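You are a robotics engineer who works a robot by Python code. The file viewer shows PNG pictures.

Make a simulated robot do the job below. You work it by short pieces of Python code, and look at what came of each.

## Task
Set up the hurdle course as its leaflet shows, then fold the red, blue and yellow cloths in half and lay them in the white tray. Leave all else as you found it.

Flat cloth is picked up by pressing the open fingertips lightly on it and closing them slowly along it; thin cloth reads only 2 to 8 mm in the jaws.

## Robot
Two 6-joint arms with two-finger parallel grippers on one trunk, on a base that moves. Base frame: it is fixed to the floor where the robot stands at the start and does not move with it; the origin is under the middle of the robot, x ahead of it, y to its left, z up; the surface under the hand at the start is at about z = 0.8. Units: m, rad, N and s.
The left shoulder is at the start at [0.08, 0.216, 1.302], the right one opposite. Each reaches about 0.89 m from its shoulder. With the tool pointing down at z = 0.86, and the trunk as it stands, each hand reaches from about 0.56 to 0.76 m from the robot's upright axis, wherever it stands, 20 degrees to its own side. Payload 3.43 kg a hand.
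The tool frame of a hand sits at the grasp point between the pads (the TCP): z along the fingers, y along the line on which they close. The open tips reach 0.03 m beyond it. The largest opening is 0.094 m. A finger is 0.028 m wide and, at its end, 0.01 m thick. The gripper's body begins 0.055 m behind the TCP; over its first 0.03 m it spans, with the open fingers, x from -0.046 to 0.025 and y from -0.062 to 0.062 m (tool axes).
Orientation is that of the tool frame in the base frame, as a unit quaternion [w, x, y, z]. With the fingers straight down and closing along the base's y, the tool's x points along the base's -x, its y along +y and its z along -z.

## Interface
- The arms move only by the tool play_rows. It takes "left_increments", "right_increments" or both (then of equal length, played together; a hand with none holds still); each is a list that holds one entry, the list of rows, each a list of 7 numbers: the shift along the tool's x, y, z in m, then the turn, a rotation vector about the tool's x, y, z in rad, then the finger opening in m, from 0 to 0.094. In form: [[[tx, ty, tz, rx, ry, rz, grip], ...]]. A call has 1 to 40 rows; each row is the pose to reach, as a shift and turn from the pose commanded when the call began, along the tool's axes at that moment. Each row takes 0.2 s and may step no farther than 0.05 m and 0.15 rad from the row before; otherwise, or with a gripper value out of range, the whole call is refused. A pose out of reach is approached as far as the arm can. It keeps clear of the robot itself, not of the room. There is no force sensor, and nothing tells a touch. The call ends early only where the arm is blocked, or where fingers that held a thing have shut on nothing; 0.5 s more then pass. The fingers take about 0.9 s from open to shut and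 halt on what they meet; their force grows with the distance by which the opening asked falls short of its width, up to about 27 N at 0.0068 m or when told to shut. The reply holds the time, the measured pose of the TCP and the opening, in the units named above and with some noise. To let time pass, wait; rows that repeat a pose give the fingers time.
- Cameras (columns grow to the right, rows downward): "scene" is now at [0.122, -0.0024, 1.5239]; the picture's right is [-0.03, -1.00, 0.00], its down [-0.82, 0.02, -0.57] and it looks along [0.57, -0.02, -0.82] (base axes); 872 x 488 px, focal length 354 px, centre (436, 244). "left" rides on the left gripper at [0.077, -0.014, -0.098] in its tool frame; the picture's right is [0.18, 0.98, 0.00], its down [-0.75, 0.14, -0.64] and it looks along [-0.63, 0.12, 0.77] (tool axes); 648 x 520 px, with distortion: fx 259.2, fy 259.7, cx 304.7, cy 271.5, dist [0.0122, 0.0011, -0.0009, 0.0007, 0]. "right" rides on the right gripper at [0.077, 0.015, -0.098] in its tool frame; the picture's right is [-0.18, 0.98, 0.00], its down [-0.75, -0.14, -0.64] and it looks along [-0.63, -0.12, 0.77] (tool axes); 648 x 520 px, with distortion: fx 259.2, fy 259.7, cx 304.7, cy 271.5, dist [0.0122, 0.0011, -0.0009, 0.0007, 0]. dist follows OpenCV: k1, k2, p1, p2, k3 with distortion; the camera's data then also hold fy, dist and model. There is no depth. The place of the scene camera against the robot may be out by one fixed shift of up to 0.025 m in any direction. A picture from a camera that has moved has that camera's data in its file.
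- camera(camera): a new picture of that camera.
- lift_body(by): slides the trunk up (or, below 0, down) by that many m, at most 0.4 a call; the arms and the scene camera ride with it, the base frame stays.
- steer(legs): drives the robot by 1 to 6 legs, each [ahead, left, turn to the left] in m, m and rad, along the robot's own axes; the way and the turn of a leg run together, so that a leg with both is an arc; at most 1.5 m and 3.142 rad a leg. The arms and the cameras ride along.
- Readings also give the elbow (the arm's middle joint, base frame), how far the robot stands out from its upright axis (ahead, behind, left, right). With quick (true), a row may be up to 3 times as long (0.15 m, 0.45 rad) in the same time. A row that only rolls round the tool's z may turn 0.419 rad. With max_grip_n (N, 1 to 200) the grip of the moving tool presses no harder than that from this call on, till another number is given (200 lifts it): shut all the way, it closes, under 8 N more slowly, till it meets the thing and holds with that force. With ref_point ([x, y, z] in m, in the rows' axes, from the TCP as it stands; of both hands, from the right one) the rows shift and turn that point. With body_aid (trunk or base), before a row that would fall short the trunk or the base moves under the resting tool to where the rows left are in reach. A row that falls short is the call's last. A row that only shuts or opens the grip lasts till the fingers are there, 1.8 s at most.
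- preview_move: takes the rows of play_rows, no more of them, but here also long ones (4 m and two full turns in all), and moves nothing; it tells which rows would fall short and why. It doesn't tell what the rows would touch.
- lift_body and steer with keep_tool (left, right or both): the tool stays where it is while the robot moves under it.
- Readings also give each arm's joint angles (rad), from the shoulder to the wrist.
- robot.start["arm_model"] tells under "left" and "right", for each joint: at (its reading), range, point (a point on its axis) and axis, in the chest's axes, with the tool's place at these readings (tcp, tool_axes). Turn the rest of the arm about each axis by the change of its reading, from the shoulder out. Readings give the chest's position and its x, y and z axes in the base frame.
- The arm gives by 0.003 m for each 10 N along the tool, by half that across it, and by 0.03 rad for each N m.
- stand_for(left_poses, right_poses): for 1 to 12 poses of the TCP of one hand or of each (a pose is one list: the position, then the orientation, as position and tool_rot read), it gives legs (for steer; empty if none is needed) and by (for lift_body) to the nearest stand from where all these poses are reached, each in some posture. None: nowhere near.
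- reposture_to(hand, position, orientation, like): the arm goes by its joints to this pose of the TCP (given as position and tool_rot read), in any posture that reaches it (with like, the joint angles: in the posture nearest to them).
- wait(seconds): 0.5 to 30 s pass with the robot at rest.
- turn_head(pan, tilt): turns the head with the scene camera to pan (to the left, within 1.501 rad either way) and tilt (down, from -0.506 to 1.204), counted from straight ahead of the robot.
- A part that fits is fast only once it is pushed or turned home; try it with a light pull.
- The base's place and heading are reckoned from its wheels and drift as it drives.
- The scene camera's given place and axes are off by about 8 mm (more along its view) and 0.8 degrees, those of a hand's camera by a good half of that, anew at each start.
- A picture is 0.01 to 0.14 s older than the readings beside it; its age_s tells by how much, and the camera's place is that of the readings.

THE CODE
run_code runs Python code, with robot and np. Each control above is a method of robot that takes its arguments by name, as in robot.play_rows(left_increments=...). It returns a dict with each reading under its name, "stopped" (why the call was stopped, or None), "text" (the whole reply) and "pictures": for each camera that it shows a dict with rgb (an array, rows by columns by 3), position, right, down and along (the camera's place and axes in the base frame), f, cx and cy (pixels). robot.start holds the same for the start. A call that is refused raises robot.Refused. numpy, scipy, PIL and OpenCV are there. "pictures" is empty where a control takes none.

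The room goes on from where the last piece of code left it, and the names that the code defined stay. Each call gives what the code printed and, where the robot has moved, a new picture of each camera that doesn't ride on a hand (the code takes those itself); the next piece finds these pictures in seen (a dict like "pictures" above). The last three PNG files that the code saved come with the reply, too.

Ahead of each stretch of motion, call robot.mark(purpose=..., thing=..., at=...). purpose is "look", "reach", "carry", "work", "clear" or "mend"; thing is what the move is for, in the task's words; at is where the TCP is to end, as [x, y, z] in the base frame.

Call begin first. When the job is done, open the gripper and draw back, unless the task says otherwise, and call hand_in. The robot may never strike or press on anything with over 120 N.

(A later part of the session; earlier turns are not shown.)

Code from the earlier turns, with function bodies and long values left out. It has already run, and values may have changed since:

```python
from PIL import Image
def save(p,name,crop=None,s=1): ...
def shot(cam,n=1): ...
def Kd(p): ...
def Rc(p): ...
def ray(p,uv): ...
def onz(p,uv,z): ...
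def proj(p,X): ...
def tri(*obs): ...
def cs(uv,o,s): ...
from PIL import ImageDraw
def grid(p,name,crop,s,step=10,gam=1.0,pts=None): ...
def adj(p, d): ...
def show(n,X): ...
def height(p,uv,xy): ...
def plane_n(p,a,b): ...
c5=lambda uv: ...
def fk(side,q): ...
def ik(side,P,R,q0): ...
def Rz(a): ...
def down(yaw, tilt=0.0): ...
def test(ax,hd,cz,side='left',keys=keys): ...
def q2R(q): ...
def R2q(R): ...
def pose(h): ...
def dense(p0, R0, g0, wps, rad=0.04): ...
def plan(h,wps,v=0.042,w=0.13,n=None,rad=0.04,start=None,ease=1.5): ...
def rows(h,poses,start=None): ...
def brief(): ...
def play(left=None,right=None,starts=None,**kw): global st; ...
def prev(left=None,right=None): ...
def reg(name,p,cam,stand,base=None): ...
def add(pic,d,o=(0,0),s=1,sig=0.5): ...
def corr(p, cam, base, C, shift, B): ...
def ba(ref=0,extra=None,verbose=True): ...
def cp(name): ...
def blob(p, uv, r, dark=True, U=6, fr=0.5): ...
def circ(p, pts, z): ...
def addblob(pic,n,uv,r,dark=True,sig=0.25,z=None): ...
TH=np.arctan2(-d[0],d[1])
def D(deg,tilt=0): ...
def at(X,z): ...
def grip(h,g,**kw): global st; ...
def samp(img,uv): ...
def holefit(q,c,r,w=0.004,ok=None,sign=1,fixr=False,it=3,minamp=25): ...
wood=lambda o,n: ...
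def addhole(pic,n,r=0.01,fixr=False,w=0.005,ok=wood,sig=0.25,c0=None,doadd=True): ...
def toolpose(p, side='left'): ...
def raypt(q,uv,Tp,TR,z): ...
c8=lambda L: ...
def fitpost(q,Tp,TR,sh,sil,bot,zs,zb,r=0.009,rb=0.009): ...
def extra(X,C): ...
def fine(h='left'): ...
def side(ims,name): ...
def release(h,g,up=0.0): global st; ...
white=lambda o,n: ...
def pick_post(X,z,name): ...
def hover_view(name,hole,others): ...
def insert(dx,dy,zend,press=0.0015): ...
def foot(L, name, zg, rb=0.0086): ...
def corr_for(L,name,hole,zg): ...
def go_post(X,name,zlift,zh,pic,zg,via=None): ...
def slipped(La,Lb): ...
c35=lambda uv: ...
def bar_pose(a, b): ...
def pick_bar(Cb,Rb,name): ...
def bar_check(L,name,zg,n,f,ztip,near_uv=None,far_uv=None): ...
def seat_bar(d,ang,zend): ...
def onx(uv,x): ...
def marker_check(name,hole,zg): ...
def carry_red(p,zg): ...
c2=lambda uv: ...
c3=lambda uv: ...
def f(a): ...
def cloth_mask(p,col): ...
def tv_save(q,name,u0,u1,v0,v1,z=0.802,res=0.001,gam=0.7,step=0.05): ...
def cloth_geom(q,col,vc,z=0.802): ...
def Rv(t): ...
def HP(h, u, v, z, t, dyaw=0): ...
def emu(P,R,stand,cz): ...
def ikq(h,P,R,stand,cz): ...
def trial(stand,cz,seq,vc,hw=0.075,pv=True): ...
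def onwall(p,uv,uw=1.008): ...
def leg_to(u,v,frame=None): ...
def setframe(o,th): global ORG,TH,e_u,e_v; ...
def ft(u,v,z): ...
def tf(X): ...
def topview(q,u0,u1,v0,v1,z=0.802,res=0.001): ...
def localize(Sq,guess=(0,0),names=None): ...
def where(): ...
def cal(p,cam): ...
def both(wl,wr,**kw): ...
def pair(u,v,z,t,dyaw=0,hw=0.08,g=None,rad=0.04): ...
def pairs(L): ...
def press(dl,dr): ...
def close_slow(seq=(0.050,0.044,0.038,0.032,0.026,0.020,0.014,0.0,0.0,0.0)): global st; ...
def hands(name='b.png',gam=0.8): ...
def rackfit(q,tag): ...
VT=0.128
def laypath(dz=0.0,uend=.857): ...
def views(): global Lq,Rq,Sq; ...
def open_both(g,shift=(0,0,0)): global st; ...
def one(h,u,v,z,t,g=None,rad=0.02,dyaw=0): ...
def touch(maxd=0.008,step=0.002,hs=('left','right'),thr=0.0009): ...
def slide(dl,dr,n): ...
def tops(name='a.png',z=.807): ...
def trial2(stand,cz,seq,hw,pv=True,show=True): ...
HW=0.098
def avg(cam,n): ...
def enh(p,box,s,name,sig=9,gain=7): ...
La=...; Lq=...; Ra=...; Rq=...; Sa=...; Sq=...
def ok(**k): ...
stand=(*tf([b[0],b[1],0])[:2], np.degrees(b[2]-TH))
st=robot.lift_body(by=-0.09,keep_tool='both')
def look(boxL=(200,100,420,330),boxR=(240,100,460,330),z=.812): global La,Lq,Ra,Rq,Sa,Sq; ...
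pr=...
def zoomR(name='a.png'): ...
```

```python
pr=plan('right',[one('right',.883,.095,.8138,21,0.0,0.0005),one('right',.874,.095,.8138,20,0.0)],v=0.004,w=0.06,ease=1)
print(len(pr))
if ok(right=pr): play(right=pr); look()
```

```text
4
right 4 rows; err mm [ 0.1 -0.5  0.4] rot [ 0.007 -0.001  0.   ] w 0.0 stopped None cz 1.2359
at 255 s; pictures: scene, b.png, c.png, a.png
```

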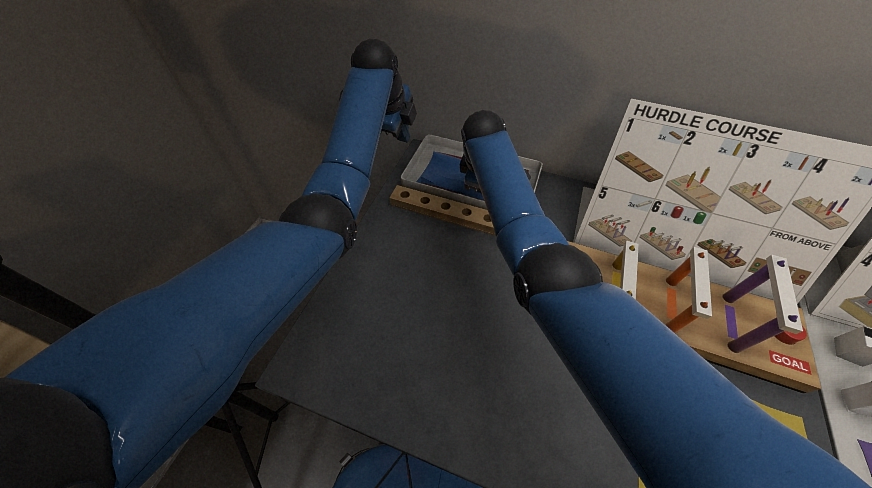

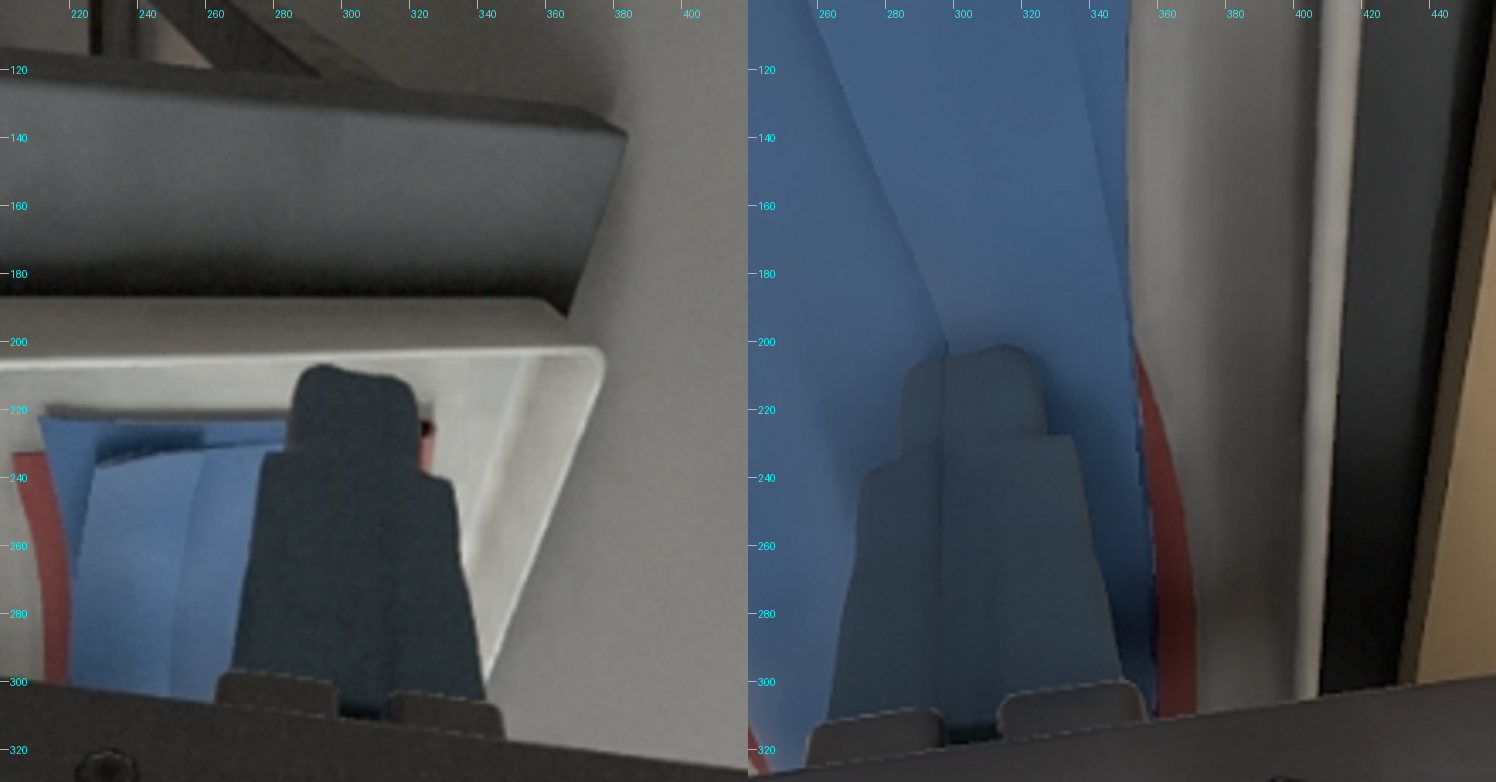

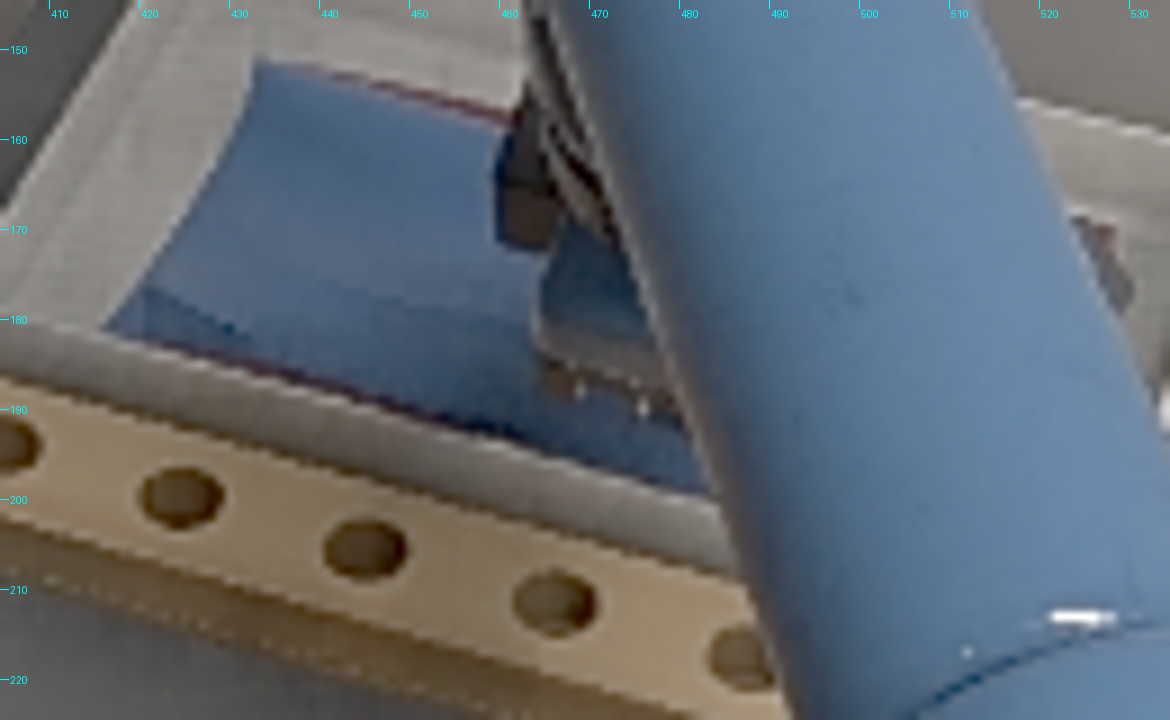

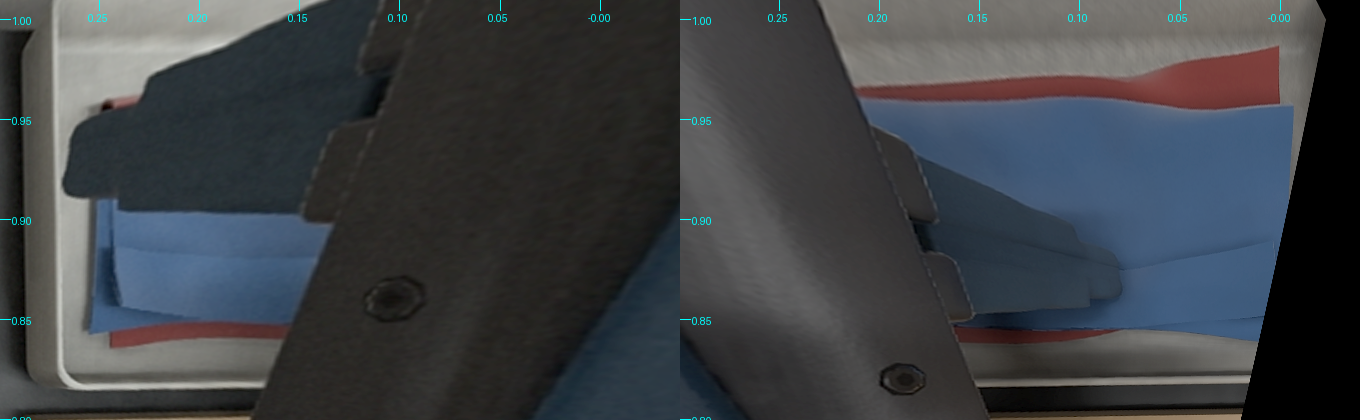

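```python
print({k:v for k,v in st.items() if k not in('pictures','text')})
print(robot.start['text'][:1500])
def mint(h,u,v,z,stand,cz,lean=0):
    for t in range(-4,50,2):
        P_,R_=HP(h,u,v,z,t)
        q,e,el=ikq(h,P_,R_,stand,cz)
        if e<0.0005 and q[3]>0.42: return t,el.tolist()
    return None
for du in (0,0.02,0.04,0.06):
  for cz in (1.235,1.17,1.12):
    s=(stand[0]+du,stand[1],stand[2])
    print(du,cz,mint('left',.94,.226,.814,s,cz),mint('right',.94,.03,.814,s,cz))
```

```text
{'stopped': None, 'time': 254.6, 'left_position': [0.7914, 0.4807, 0.9225], 'left_tool_rot': [0.118, 0.618, 0.763, 0.148], 'left_width': 0.0, 'left_joint angles': [0.04, 0.92, 0.0, 0.981, 0.072, -1.525, -1.761], 'left_elbow': [0.43, 0.34, 1.046], 'right_position': [0.8217, 0.2768, 0.8424], 'right_tool_rot': [-0.138, 0.765, -0.619, 0.107], 'right_width': 0.0, 'right_joint angles': [-0.41, 0.949, 0.0, 0.675, -0.185, -1.325, -0.984], 'right_elbow': [0.526, 0.036, 1.055], "right joints allow a turn about the tool's z of": [3.84, -1.92], 'trunk travel left (down, up)': [-0.567, 0.273], 'robot x, y, heading': [0.1516, -0.0133, 0.376], 'stands out': [0.81, 0.38, 0.36, 0.37], 'chest position': [0.1485, -0.0134, 1.2359], 'chest axes': [[0.9325, 0.3612, -0.0003], [-0.3612, 0.9325, -0.0001], [0.0002, 0.0002, 1.0]], 'head pan, tilt': [0.201, 0.948]}
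time: 0.0
left_position: [0.4227, 0.7324, 0.9858]
left_tool_rot: [0.0, 0.0, 1.0, 0.0]
left_width: 0.0939
left_joint angles: [0.986, 0.918, 0.0, 1.021, 0.0, -1.939, -0.986]
left_elbow: [0.251, 0.474, 1.112]
right_position: [0.6821, -0.2162, 0.9129]
right_tool_rot: [-0.001, 0.001, 1.0, 0.0]
right_width: 0.0939
right_joint angles: [0.002, 0.798, 0.0, 1.023, 0.0, -1.822, 0.002]
right_elbow: [0.365, -0.216, 1.076]
trunk travel left (down, up): [-0.634, 0.206]
robot x, y, heading: [-0.0011, -0.0023, -0.001]
stands out: [0.73, 0.33, 0.8, 0.3]
chest position: [0.0004, 0.0002, 1.3022]
chest axes: [[1.0, 0.0, -0.0003], [0.0, 1.0, -0.0001], [0.0003, 0.0001, 1.0]]
head pan, tilt: [-0.028, 0.969]
0 1.235 (28, [0.51, 0.2, 1.07]) (24, [0.56, -0.11, 1.08])
0 1.17 (22, [0.53, 0.2, 1.05]) (18, [0.58, -0.1, 1.06])
0 1.12 (20, [0.54, 0.2, 1.02]) (16, [0.58, -0.1, 1.03])
0.02 1.235 (22, [0.54, 0.2, 1.07]) (18, [0.58, -0.11, 1.09])
0.02 1.17 (16, [0.56, 0.2, 1.06]) (14, [0.59, -0.1, 1.05])
0.02 1.12 (14, [0.56, 0.2, 1.04]) (12, [0.6, -0.1, 1.02])
0.04 1.235 (16, [0.56, 0.2, 1.08]) (12, [0.61, -0.1, 1.1])
0.04 1.17 (12, [0.57, 0.2, 1.05]) (8, [0.62, -0.1, 1.06])
0.04 1.12 (10, [0.58, 0.2, 1.02]) (6, [0.62, -0.1, 1.04])
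0.06 1.235 (10, [0.58, 0.2, 1.09]) (8, [0.62, -0.11, 1.08])
0.06 1.17 (6, [0.6, 0.2, 1.06]) (4, [0.63, -0.1, 1.05])
0.06 1.12 (4, [0.6, 0.2, 1.04]) (2, [0.64, -0.1, 1.03])
at 255 s; pictures: none, as the robot has not moved
```

```python
robot.mark(purpose='look',thing='table edge',at=[float(x) for x in pose('right')[0]])
st=robot.turn_head(pan=0.0,tilt=1.204)
Sa=avg('scene',12); Sq=cal(Sa,'scene')
grid(Sq,'a.png',(150,250,750,488),2.4,20,0.45)
print(tf(Sq['position']))
```

```text
[ 0.2498 -0.043   1.4055]
at 256 s; pictures: scene, a.png
```

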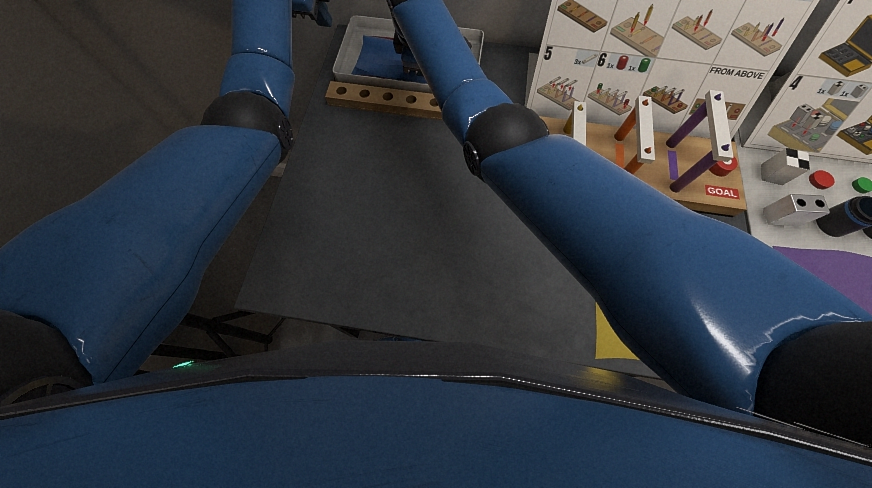

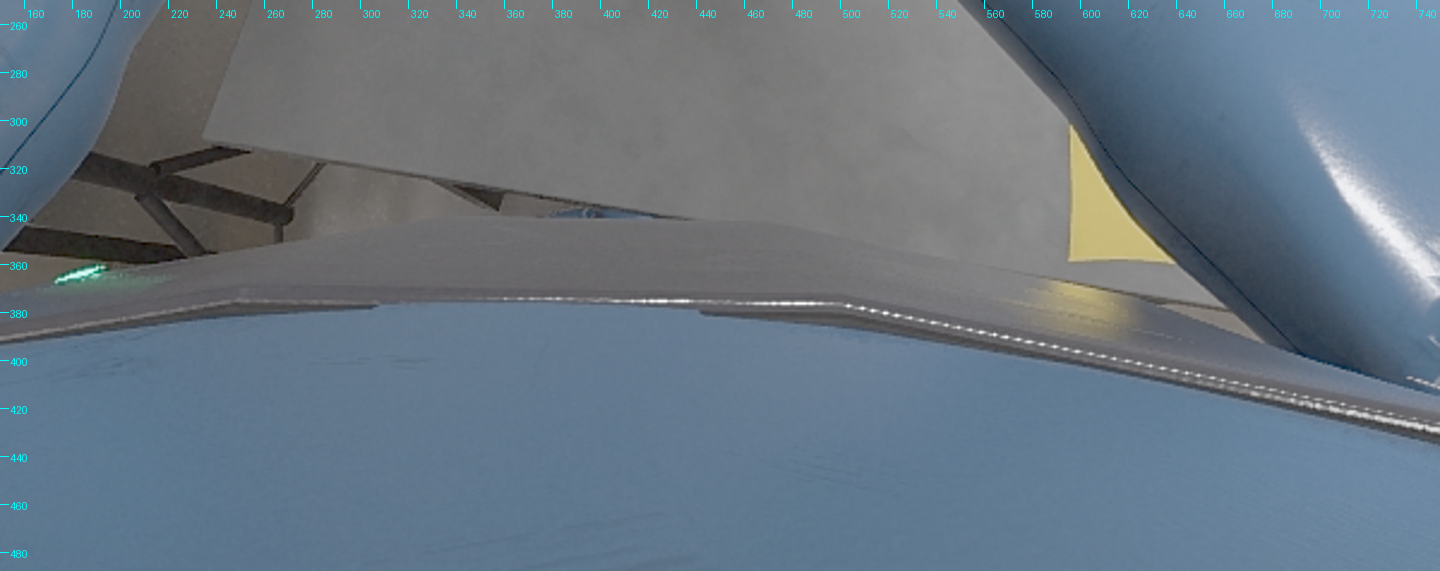

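```python
pics=[]
def walk(n,o,d=0):
    if isinstance(o,dict):
        if 'rgb' in o and 'position' in o: pics.append((n,o)); return
        if d<3:
            for k,v in list(o.items()): walk(n+'.'+str(k),v,d+1)
    elif isinstance(o,(list,tuple)) and d<3 and len(o)<40:
        for i,v in enumerate(o): walk(n+'[%d]'%i,v,d+1)
for k,v in list(globals().items()):
    if k.startswith('_') or k in('pics',): continue
    walk(k,v)
walk('start',robot.start)
hp=[(n,p) for n,p in pics if p['rgb'].shape[1]==648]
print(len(pics),len(hp),[n for n,p in hp])
W_=216;H_=173; cols=7; rows_=(len(hp)+cols-1)//cols
I=Image.new('RGB',(cols*W_,rows_*H_)); d=ImageDraw.Draw(I)
for i,(n,p) in enumerate(hp):
    I.paste(Image.fromarray((255*(p['rgb']/255.)**.6).astype(np.uint8)).resize((W_,H_)),((i%cols)*W_,(i//cols)*H_)); d.text(((i%cols)*W_+2,(i//cols)*H_+2),n,fill=(255,255,0))
I.save('a.png')
```

```text
73 53 ['R0', 'L0', 'cams.R', 'cams.L', 'PIC.R0.p', 'PIC.L0.p', 'PIC.L1.p', 'PIC.L2.p', 'PIC.L3.p', 'PIC.L4.p', 'PIC.L5.p', 'PIC.L8.p', 'PIC.L9.p', 'PIC.L10.p', 'PIC.L11.p', 'PIC.L12.p', 'PIC.L13.p', 'PIC.L14.p', 'PIC.L15.p', 'PIC.L16.p', 'PIC.L17.p', 'PIC.L18.p', 'PIC.L19.p', 'PIC.L20.p', 'PIC.L21.p', 'PIC.L22.p', 'PIC.L23.p', 'PIC.L24.p', 'PIC.L25.p', 'PIC.L26.p', 'PIC.L27.p', 'PIC.L28.p', 'PIC.L29.p', 'L1', 'L2', 'L3', 'L4', 'q', 'L5', 'L6', 'L7', 'L8', 'L9', 'L', 'Lx', 'Lq', 'Rq', 'ob[0][0]', 'ob[1][0]', 'La', 'Ra', 'start.pictures.right', 'start.pictures.left']
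at 256 s; pictures: a.png
```

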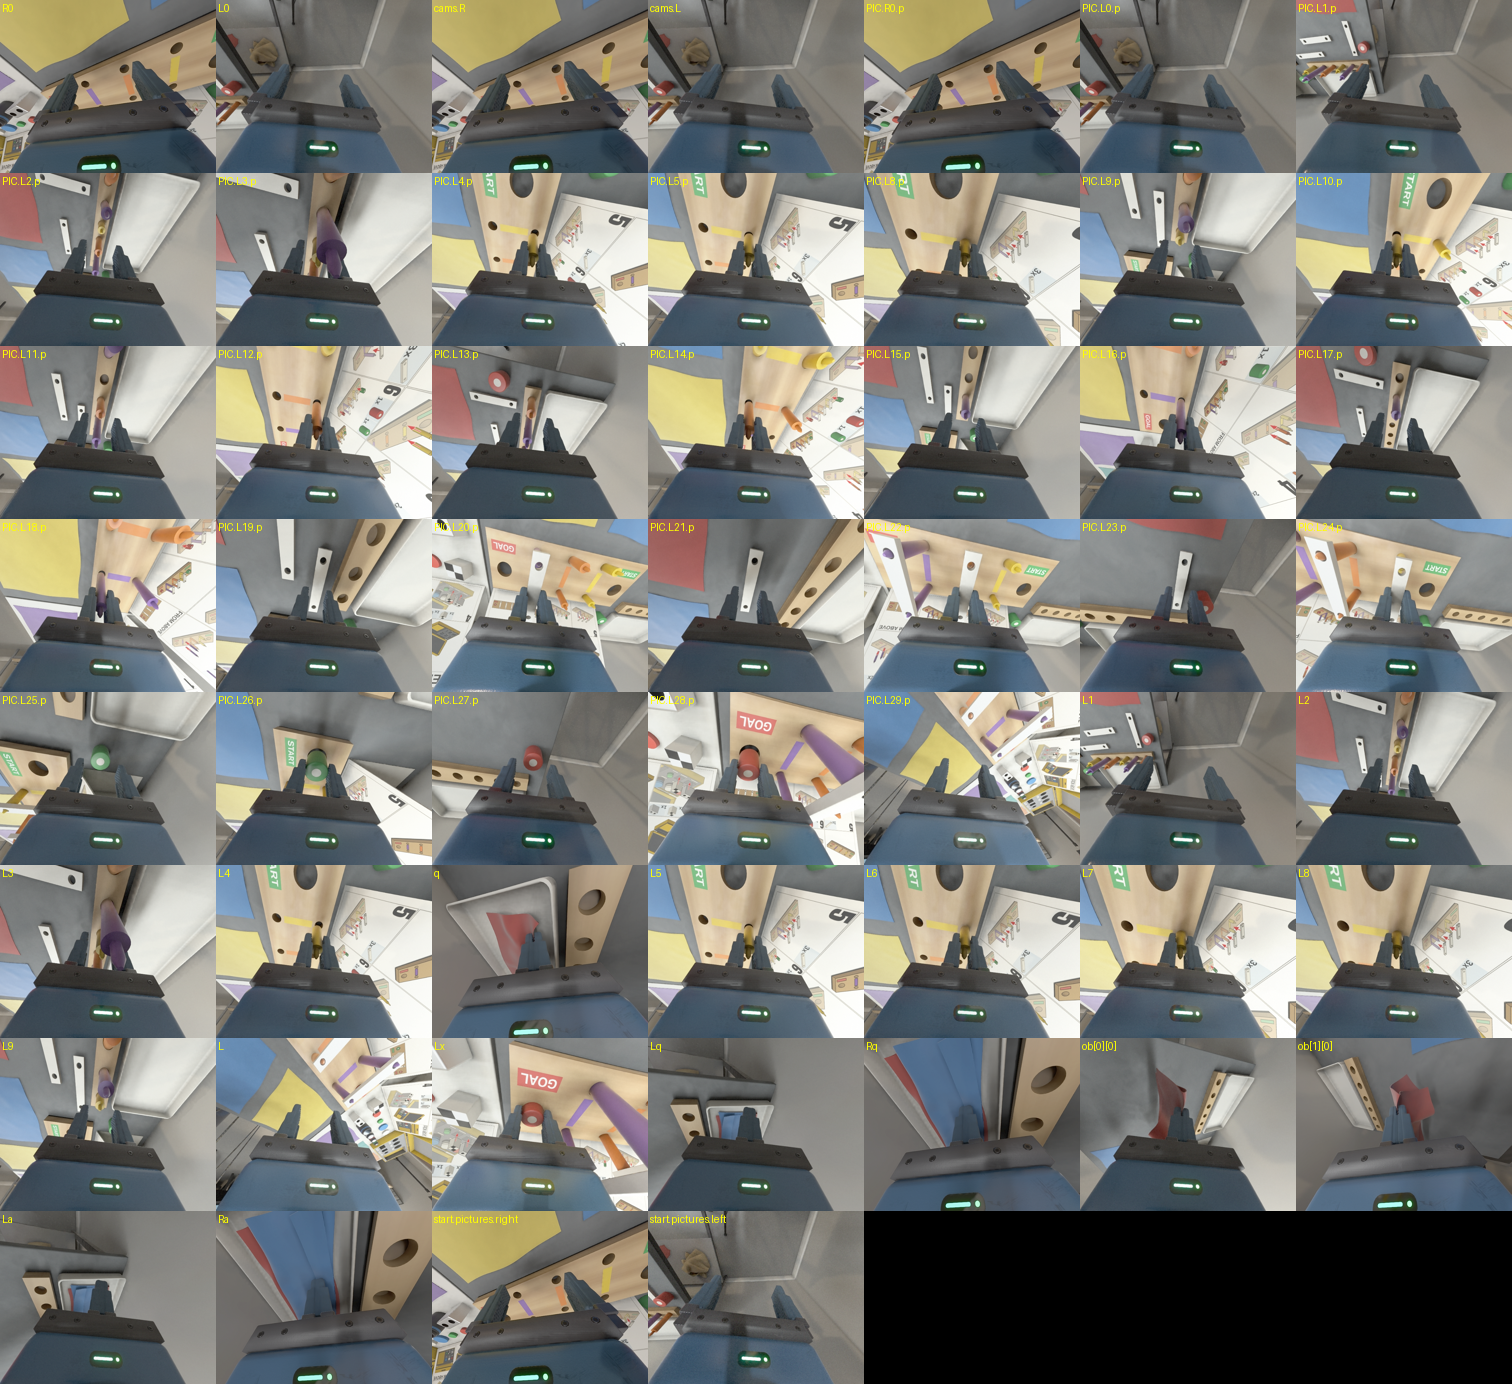

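```python
robot.mark(purpose='mend',thing='blue cloth',at=[float(x) for x in ft(.93,VT,.88)])
wl=[one('left',.897,.29,.91,18,0.01),one('left',.905,VT+HW,.925,16,0.022)]
wr=[one('right',.875,.095,.835,20,0.0,0.008),one('right',.89,.05,.89,18,0.015),one('right',.905,VT-HW,.925,16,0.022)]
pl,pr=both(wl,wr,v=0.022,w=0.06)
print([round(float(tf(a[0])[1]-tf(b[0])[1]),3) for a,b in zip(pl,pr)])
print([round(float(a[0][2]-b[0][2]),3) for a,b in zip(pl,pr)])
print(ok(left=pl,right=pr))
```

```text
[0.204, 0.202, 0.203, 0.203, 0.203, 0.2, 0.197, 0.196]
[0.076, 0.065, 0.056, 0.044, 0.031, 0.018, 0.005, 0.0]
True
at 256 s; pictures: scene
```

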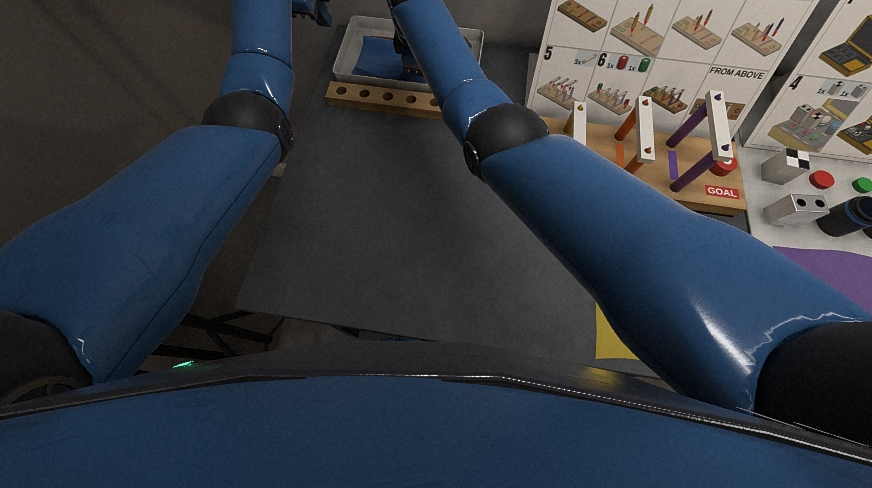

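```python
play(left=pl,right=pr)
look(); PA=dict(L=Lq,R=Rq)
t0=st['time']
st=robot.steer(legs=[leg_to(stand[0]+0.023,stand[1]-0.002)]); where(); print('dt',st['time']-t0)
if st['stopped'] is None:
    st=robot.lift_body(by=-0.07); where()
    st=robot.turn_head(pan=0.2,tilt=0.8)
brief()
look(boxL=(200,100,420,330),boxR=(200,100,420,330))
```

```text
left 8 rows; err mm [-0.6  0.1 -0.3] rot [ 0.001 -0.002 -0.002] w 0.0223 stopped None cz 1.2359
right 8 rows; err mm [-0.1  0.3 -0.4] rot [-0.007 -0.001  0.002] w 0.0207 stopped None cz 1.2359
axis [ 0.167 -0.053] heading 8.9 chest 1.2359 stopped None
dt 1.3999999999999773
axis [ 0.167 -0.053] heading 8.9 chest 1.1653 stopped None
t 261.9 stopped None chest z 1.1653 base [0.1712, -0.0134, 0.366]
  left [0.8492 0.4148 0.8833] tf [0.9196 0.2237 0.8833] w 0.0223 q [-0.084, 1.079, 0.0, 0.777, 0.021, -1.576, -1.644]
  right [0.8904 0.2237 0.8829] tf [0.9198 0.0282 0.8829] w 0.0207 q [-0.29, 1.051, 0.0, 0.833, -0.126, -1.634, -1.148]
at 262 s; pictures: scene, b.png, c.png, a.png
```

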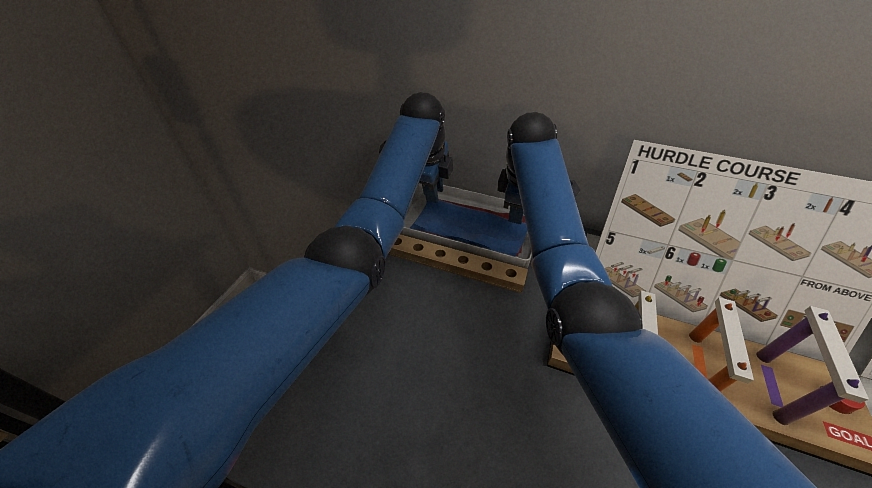

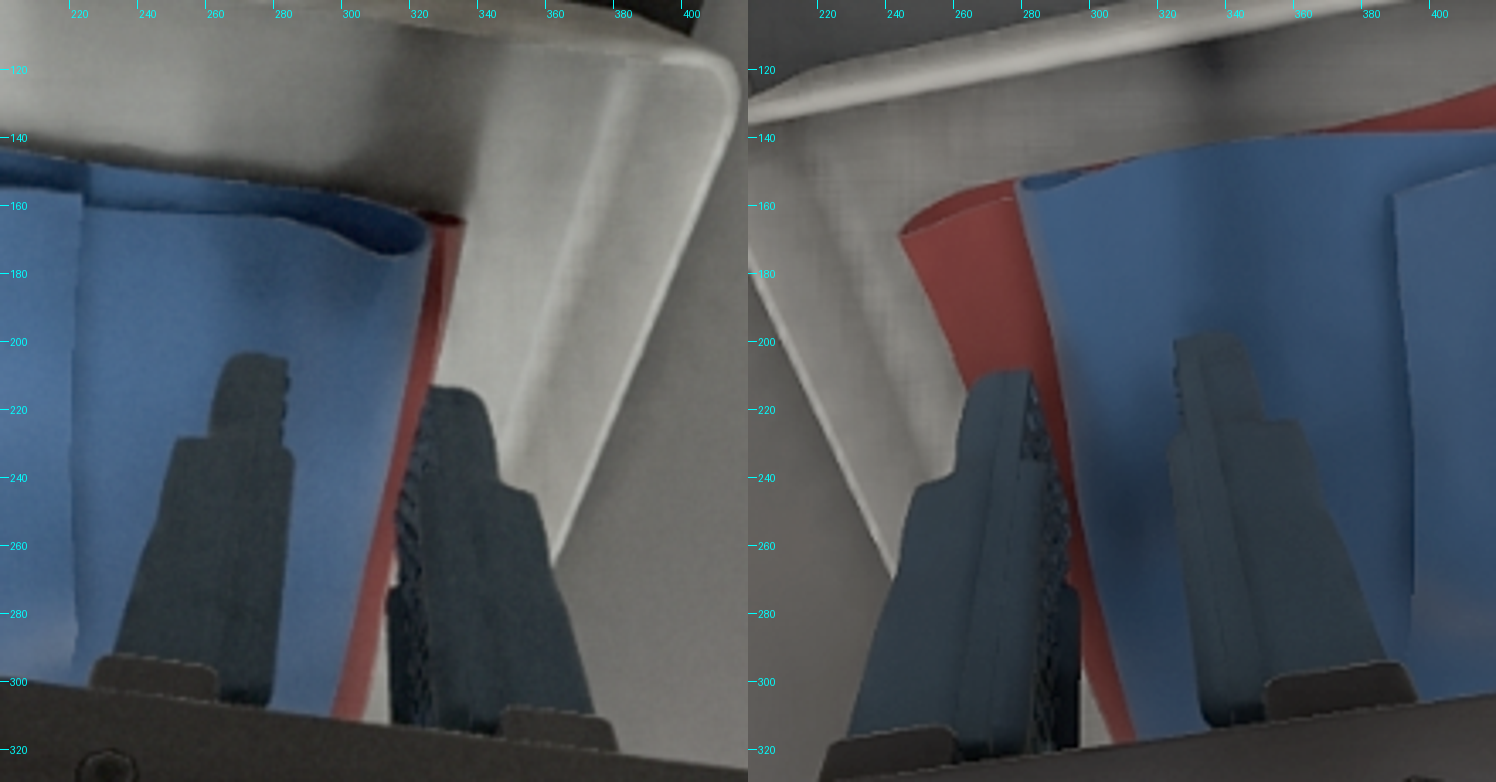

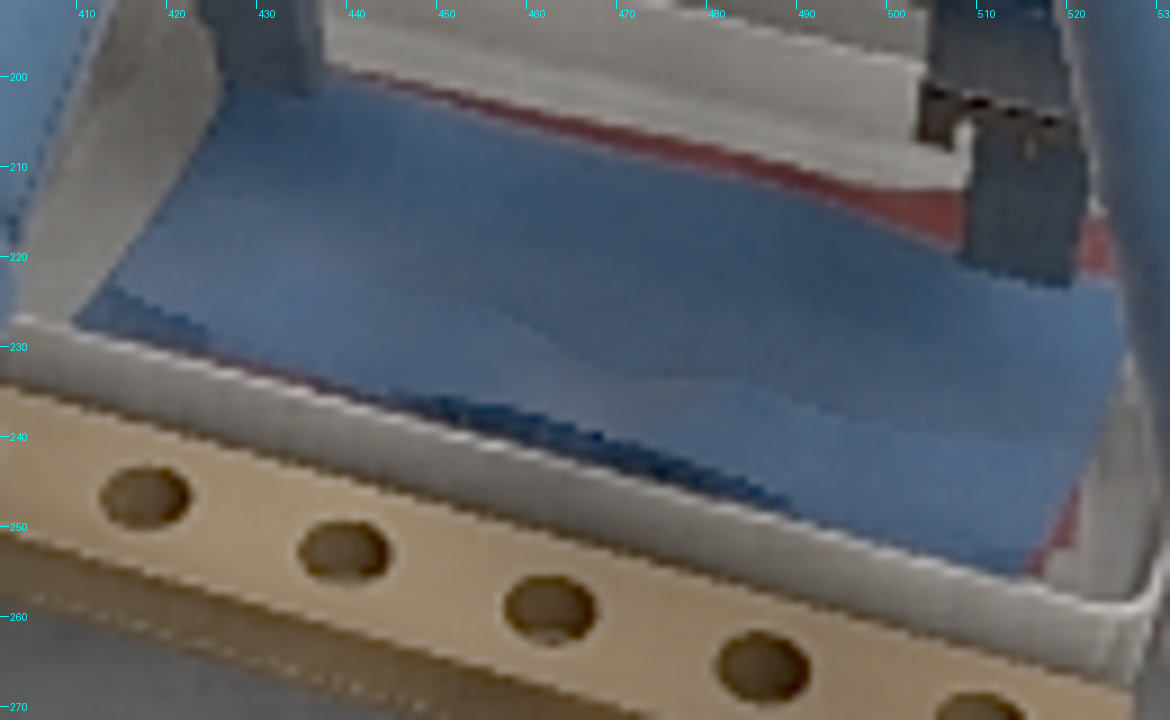

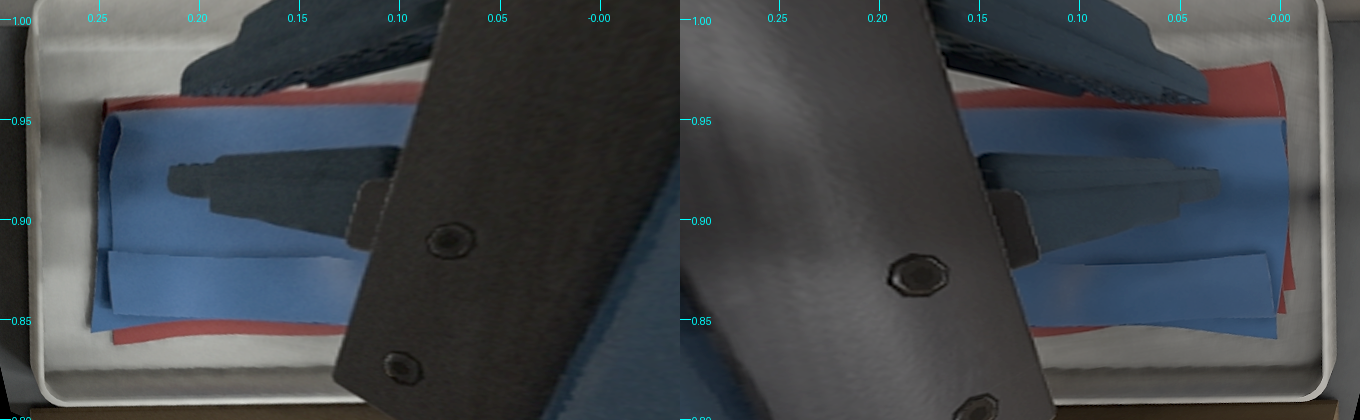

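```python
PB=dict(L=Lq,R=Rq)
side([tv_save(PA['L'],None,.83,.98,.17,.27,z=.812,res=0.00018,step=0.01,gam=.6),tv_save(PB['L'],None,.83,.98,.17,.27,z=.812,res=0.00018,step=0.01,gam=.6)],'a.png')
side([tv_save(PA['R'],None,.83,.99,-.02,.09,z=.812,res=0.00018,step=0.01,gam=.6),tv_save(PB['R'],None,.83,.99,-.02,.09,z=.812,res=0.00018,step=0.01,gam=.6)],'b.png')
for k in 'LR': print(k,tf(PA[k]['position']).round(3),tf(PB[k]['position']).round(3))
```

```text
L [0.853 0.306 1.053] [0.876 0.304 0.983]
R [ 0.857 -0.044  1.046] [ 0.879 -0.046  0.975]
at 262 s; pictures: a.png, b.png
```

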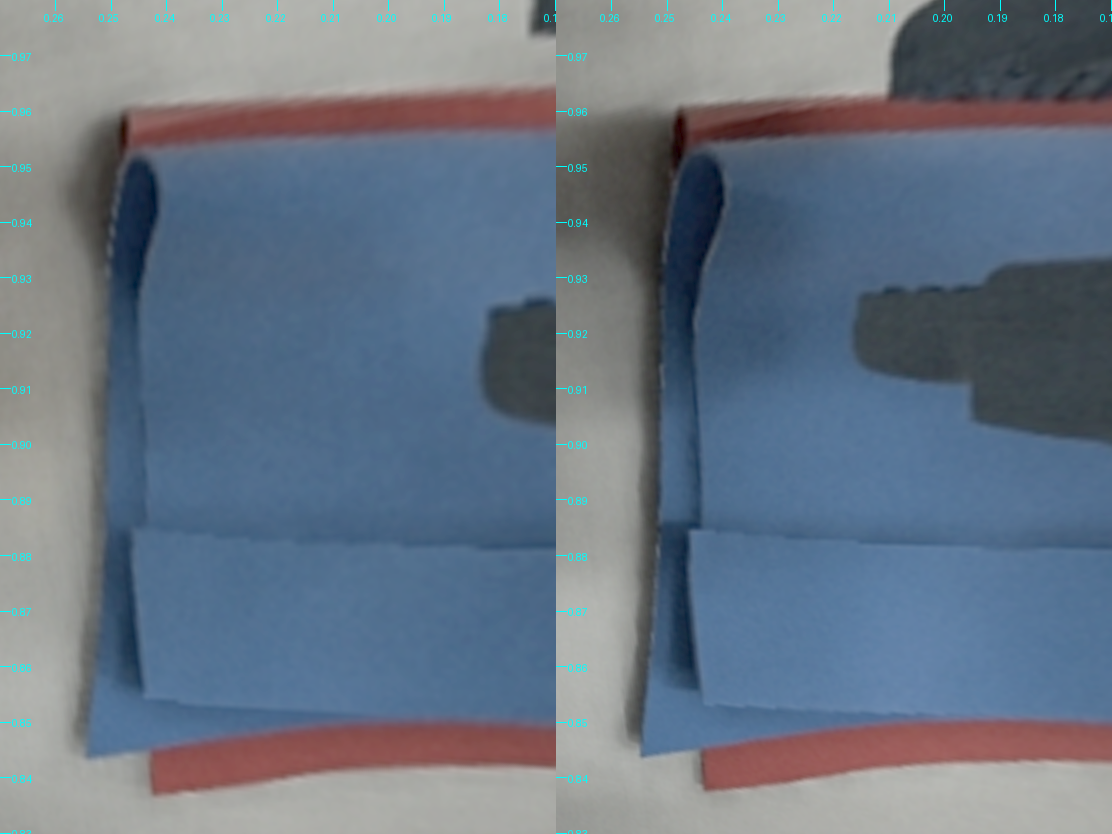

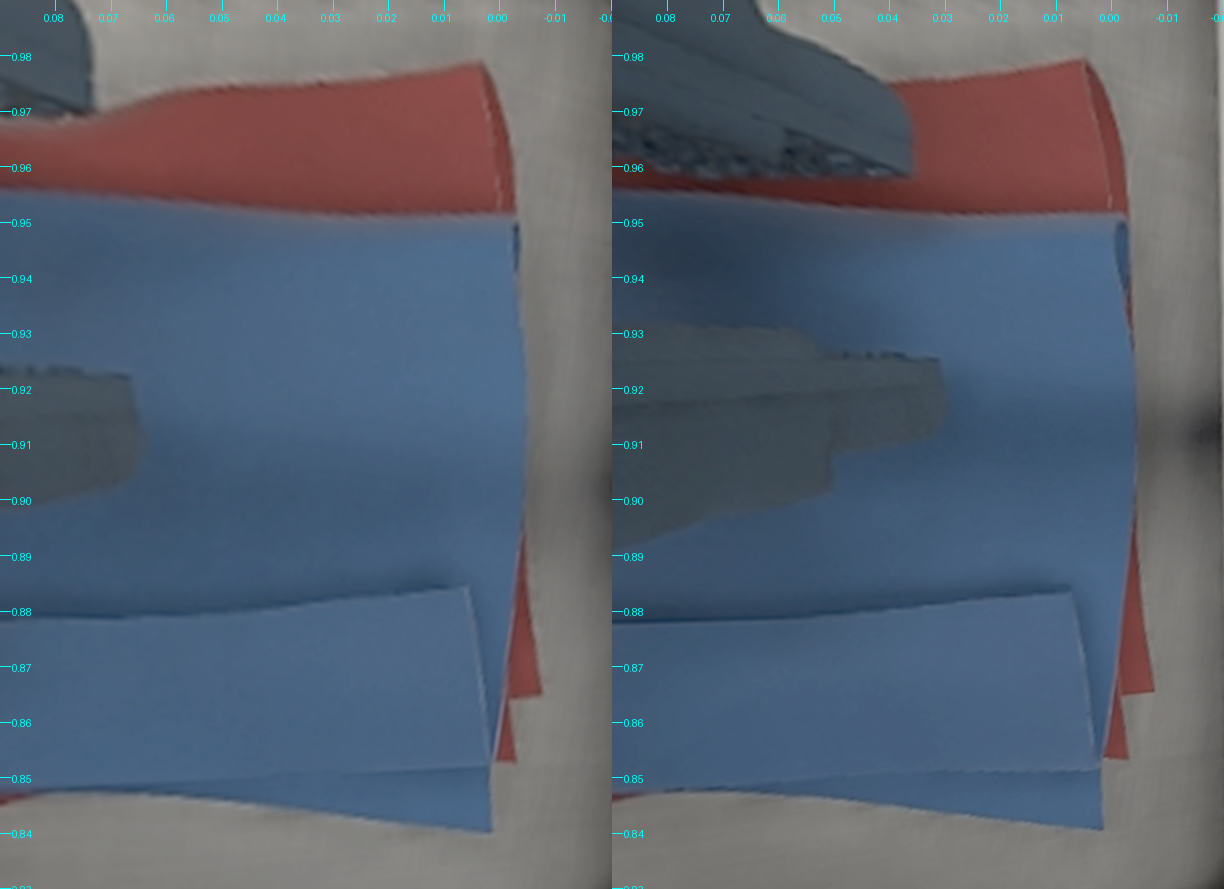

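```python
b=st['robot x, y, heading']; stand=(*tf([b[0],b[1],0])[:2], np.degrees(b[2]-TH))
for cz in (1.1653,1.12,1.08):
  for h,v_,u_ in (('right',0.03,0.938),('right',0.02,0.938),('left',0.222,0.941)):
    res=[]
    for t in (4,6,8,10,12,14,16,18):
        P_,R_=HP(h,u_,v_,.815,t)
        if ok(**{h:[(*emu(P_,R_,stand,cz),0.026)]}): res.append(t); break
    print(cz,h,v_,res,ikq(h,P_,R_,stand,cz), 'lifted',ikq(h,*HP(h,.865,v_,.905,10),stand,cz)[2])
```

```text
1.1653 right 0.03 [12] (array([-0.28,  1.27,  0.  ,  0.27, -0.09, -1.35, -1.12]), np.float64(0.0), array([ 0.6 , -0.1 ,  1.09])) lifted [ 0.57 -0.1   1.  ]
1.1653 right 0.02 [10] (array([-0.26,  1.29,  0.  ,  0.22, -0.07, -1.35, -1.14]), np.float64(0.002), array([ 0.61, -0.11,  1.1 ])) lifted [ 0.57 -0.11  1.  ]
1.1653 left 0.222 [14] (array([-0.08,  1.29,  0.  ,  0.22,  0.02, -1.26, -1.65]), np.float64(0.0), array([0.57, 0.2 , 1.1 ])) lifted [0.54 0.2  1.  ]
1.12 right 0.03 [10] (array([-0.28,  1.36,  0.  ,  0.22, -0.07, -1.42, -1.14]), np.float64(0.0), array([ 0.61, -0.1 ,  1.08])) lifted [ 0.58 -0.1   0.99]
1.12 right 0.02 [8] (array([-0.26,  1.36,  0.  ,  0.22, -0.06, -1.45, -1.16]), np.float64(0.003), array([ 0.61, -0.11,  1.08])) lifted [ 0.58 -0.1   0.98]
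1.12 left 0.222 [12] (array([-0.08,  1.36,  0.  ,  0.22,  0.02, -1.36, -1.65]), np.float64(0.001), array([0.57, 0.2 , 1.08])) lifted [0.55 0.2  0.98]
1.08 right 0.03 [8] (array([-0.27,  1.42,  0.  ,  0.22, -0.06, -1.5 , -1.15]), np.float64(0.004), array([ 0.61, -0.1 ,  1.06])) lifted [ 0.59 -0.09  0.99]
1.08 right 0.02 [8] (array([-0.26,  1.42,  0.  ,  0.22, -0.06, -1.51, -1.16]), np.float64(0.0), array([ 0.61, -0.11,  1.06])) lifted [ 0.59 -0.1   0.98]
1.08 left 0.222 [12] (array([-0.08,  1.35,  0.  ,  0.35,  0.02, -1.5 , -1.64]), np.float64(0.0), array([0.57, 0.2 , 1.04])) lifted [0.56 0.2  0.98]
at 262 s; pictures: scene
```

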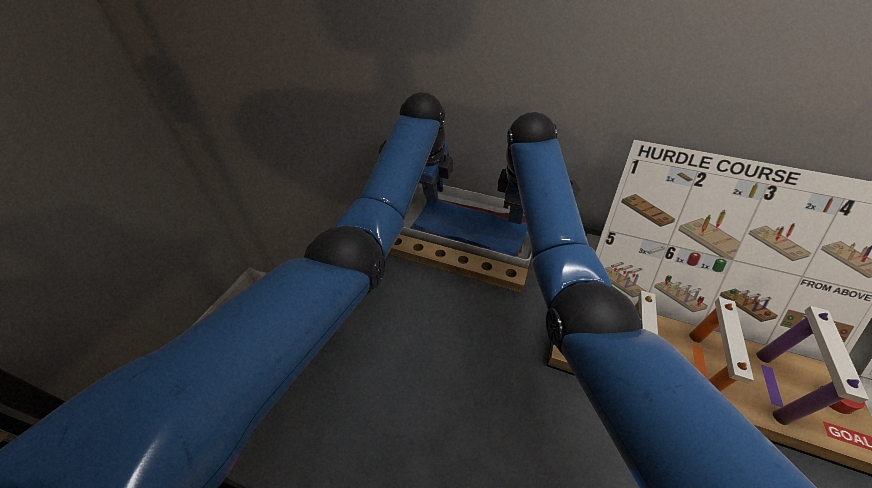

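```python
robot.mark(purpose='mend',thing='blue cloth',at=[float(x) for x in ft(.933,VT,.846)])
VL,VR=0.222,0.026
wl=[one('left',.938,VL,.842,15.5,0.028,0.008),one('left',.9415,VL,.827,15.5,0.028)]
wr=[one('right',.936,VR,.842,13.5,0.027,0.008),one('right',.939,VR,.826,13,0.027)]
pl,pr=both(wl,wr,v=0.012,w=0.06)
def close_look(z=.815):
    global La,Ra,Sa,Lq,Rq,Sq
    La,Ra,Sa=avg('left',8),avg('right',8),avg('scene',12)
    Lq,Rq,Sq=cal(La,'left'),cal(Ra,'right'),cal(Sa,'scene')
    side([grid(Lq,None,(200,130,380,280),4.2,20,0.6),grid(Rq,None,(230,120,410,270),4.2,20,0.6)],'b.png')
    c=np.array(proj(Sq,ft(.90,.128,.82))).ravel()[:2].astype(int)
    grid(Sq,'c.png',(int(c[0]-80),int(c[1]-55),int(c[0]+80),int(c[1]+50)),7.5,10,0.55)
    tops(z=z)
if ok(left=pl,right=pr): play(left=pl,right=pr); close_look(.82)
else: prev(left=pl,right=pr)
```

```text
left 5 rows; err mm [ 0.5 -0.4 -0. ] rot [-0.003 -0.001 -0.002] w 0.0283 stopped None cz 1.1653
right 5 rows; err mm [-0.3  0.2 -0.2] rot [ 0.001 -0.005  0.001] w 0.0267 stopped None cz 1.1653
at 263 s; pictures: scene, b.png, c.png, a.png
```

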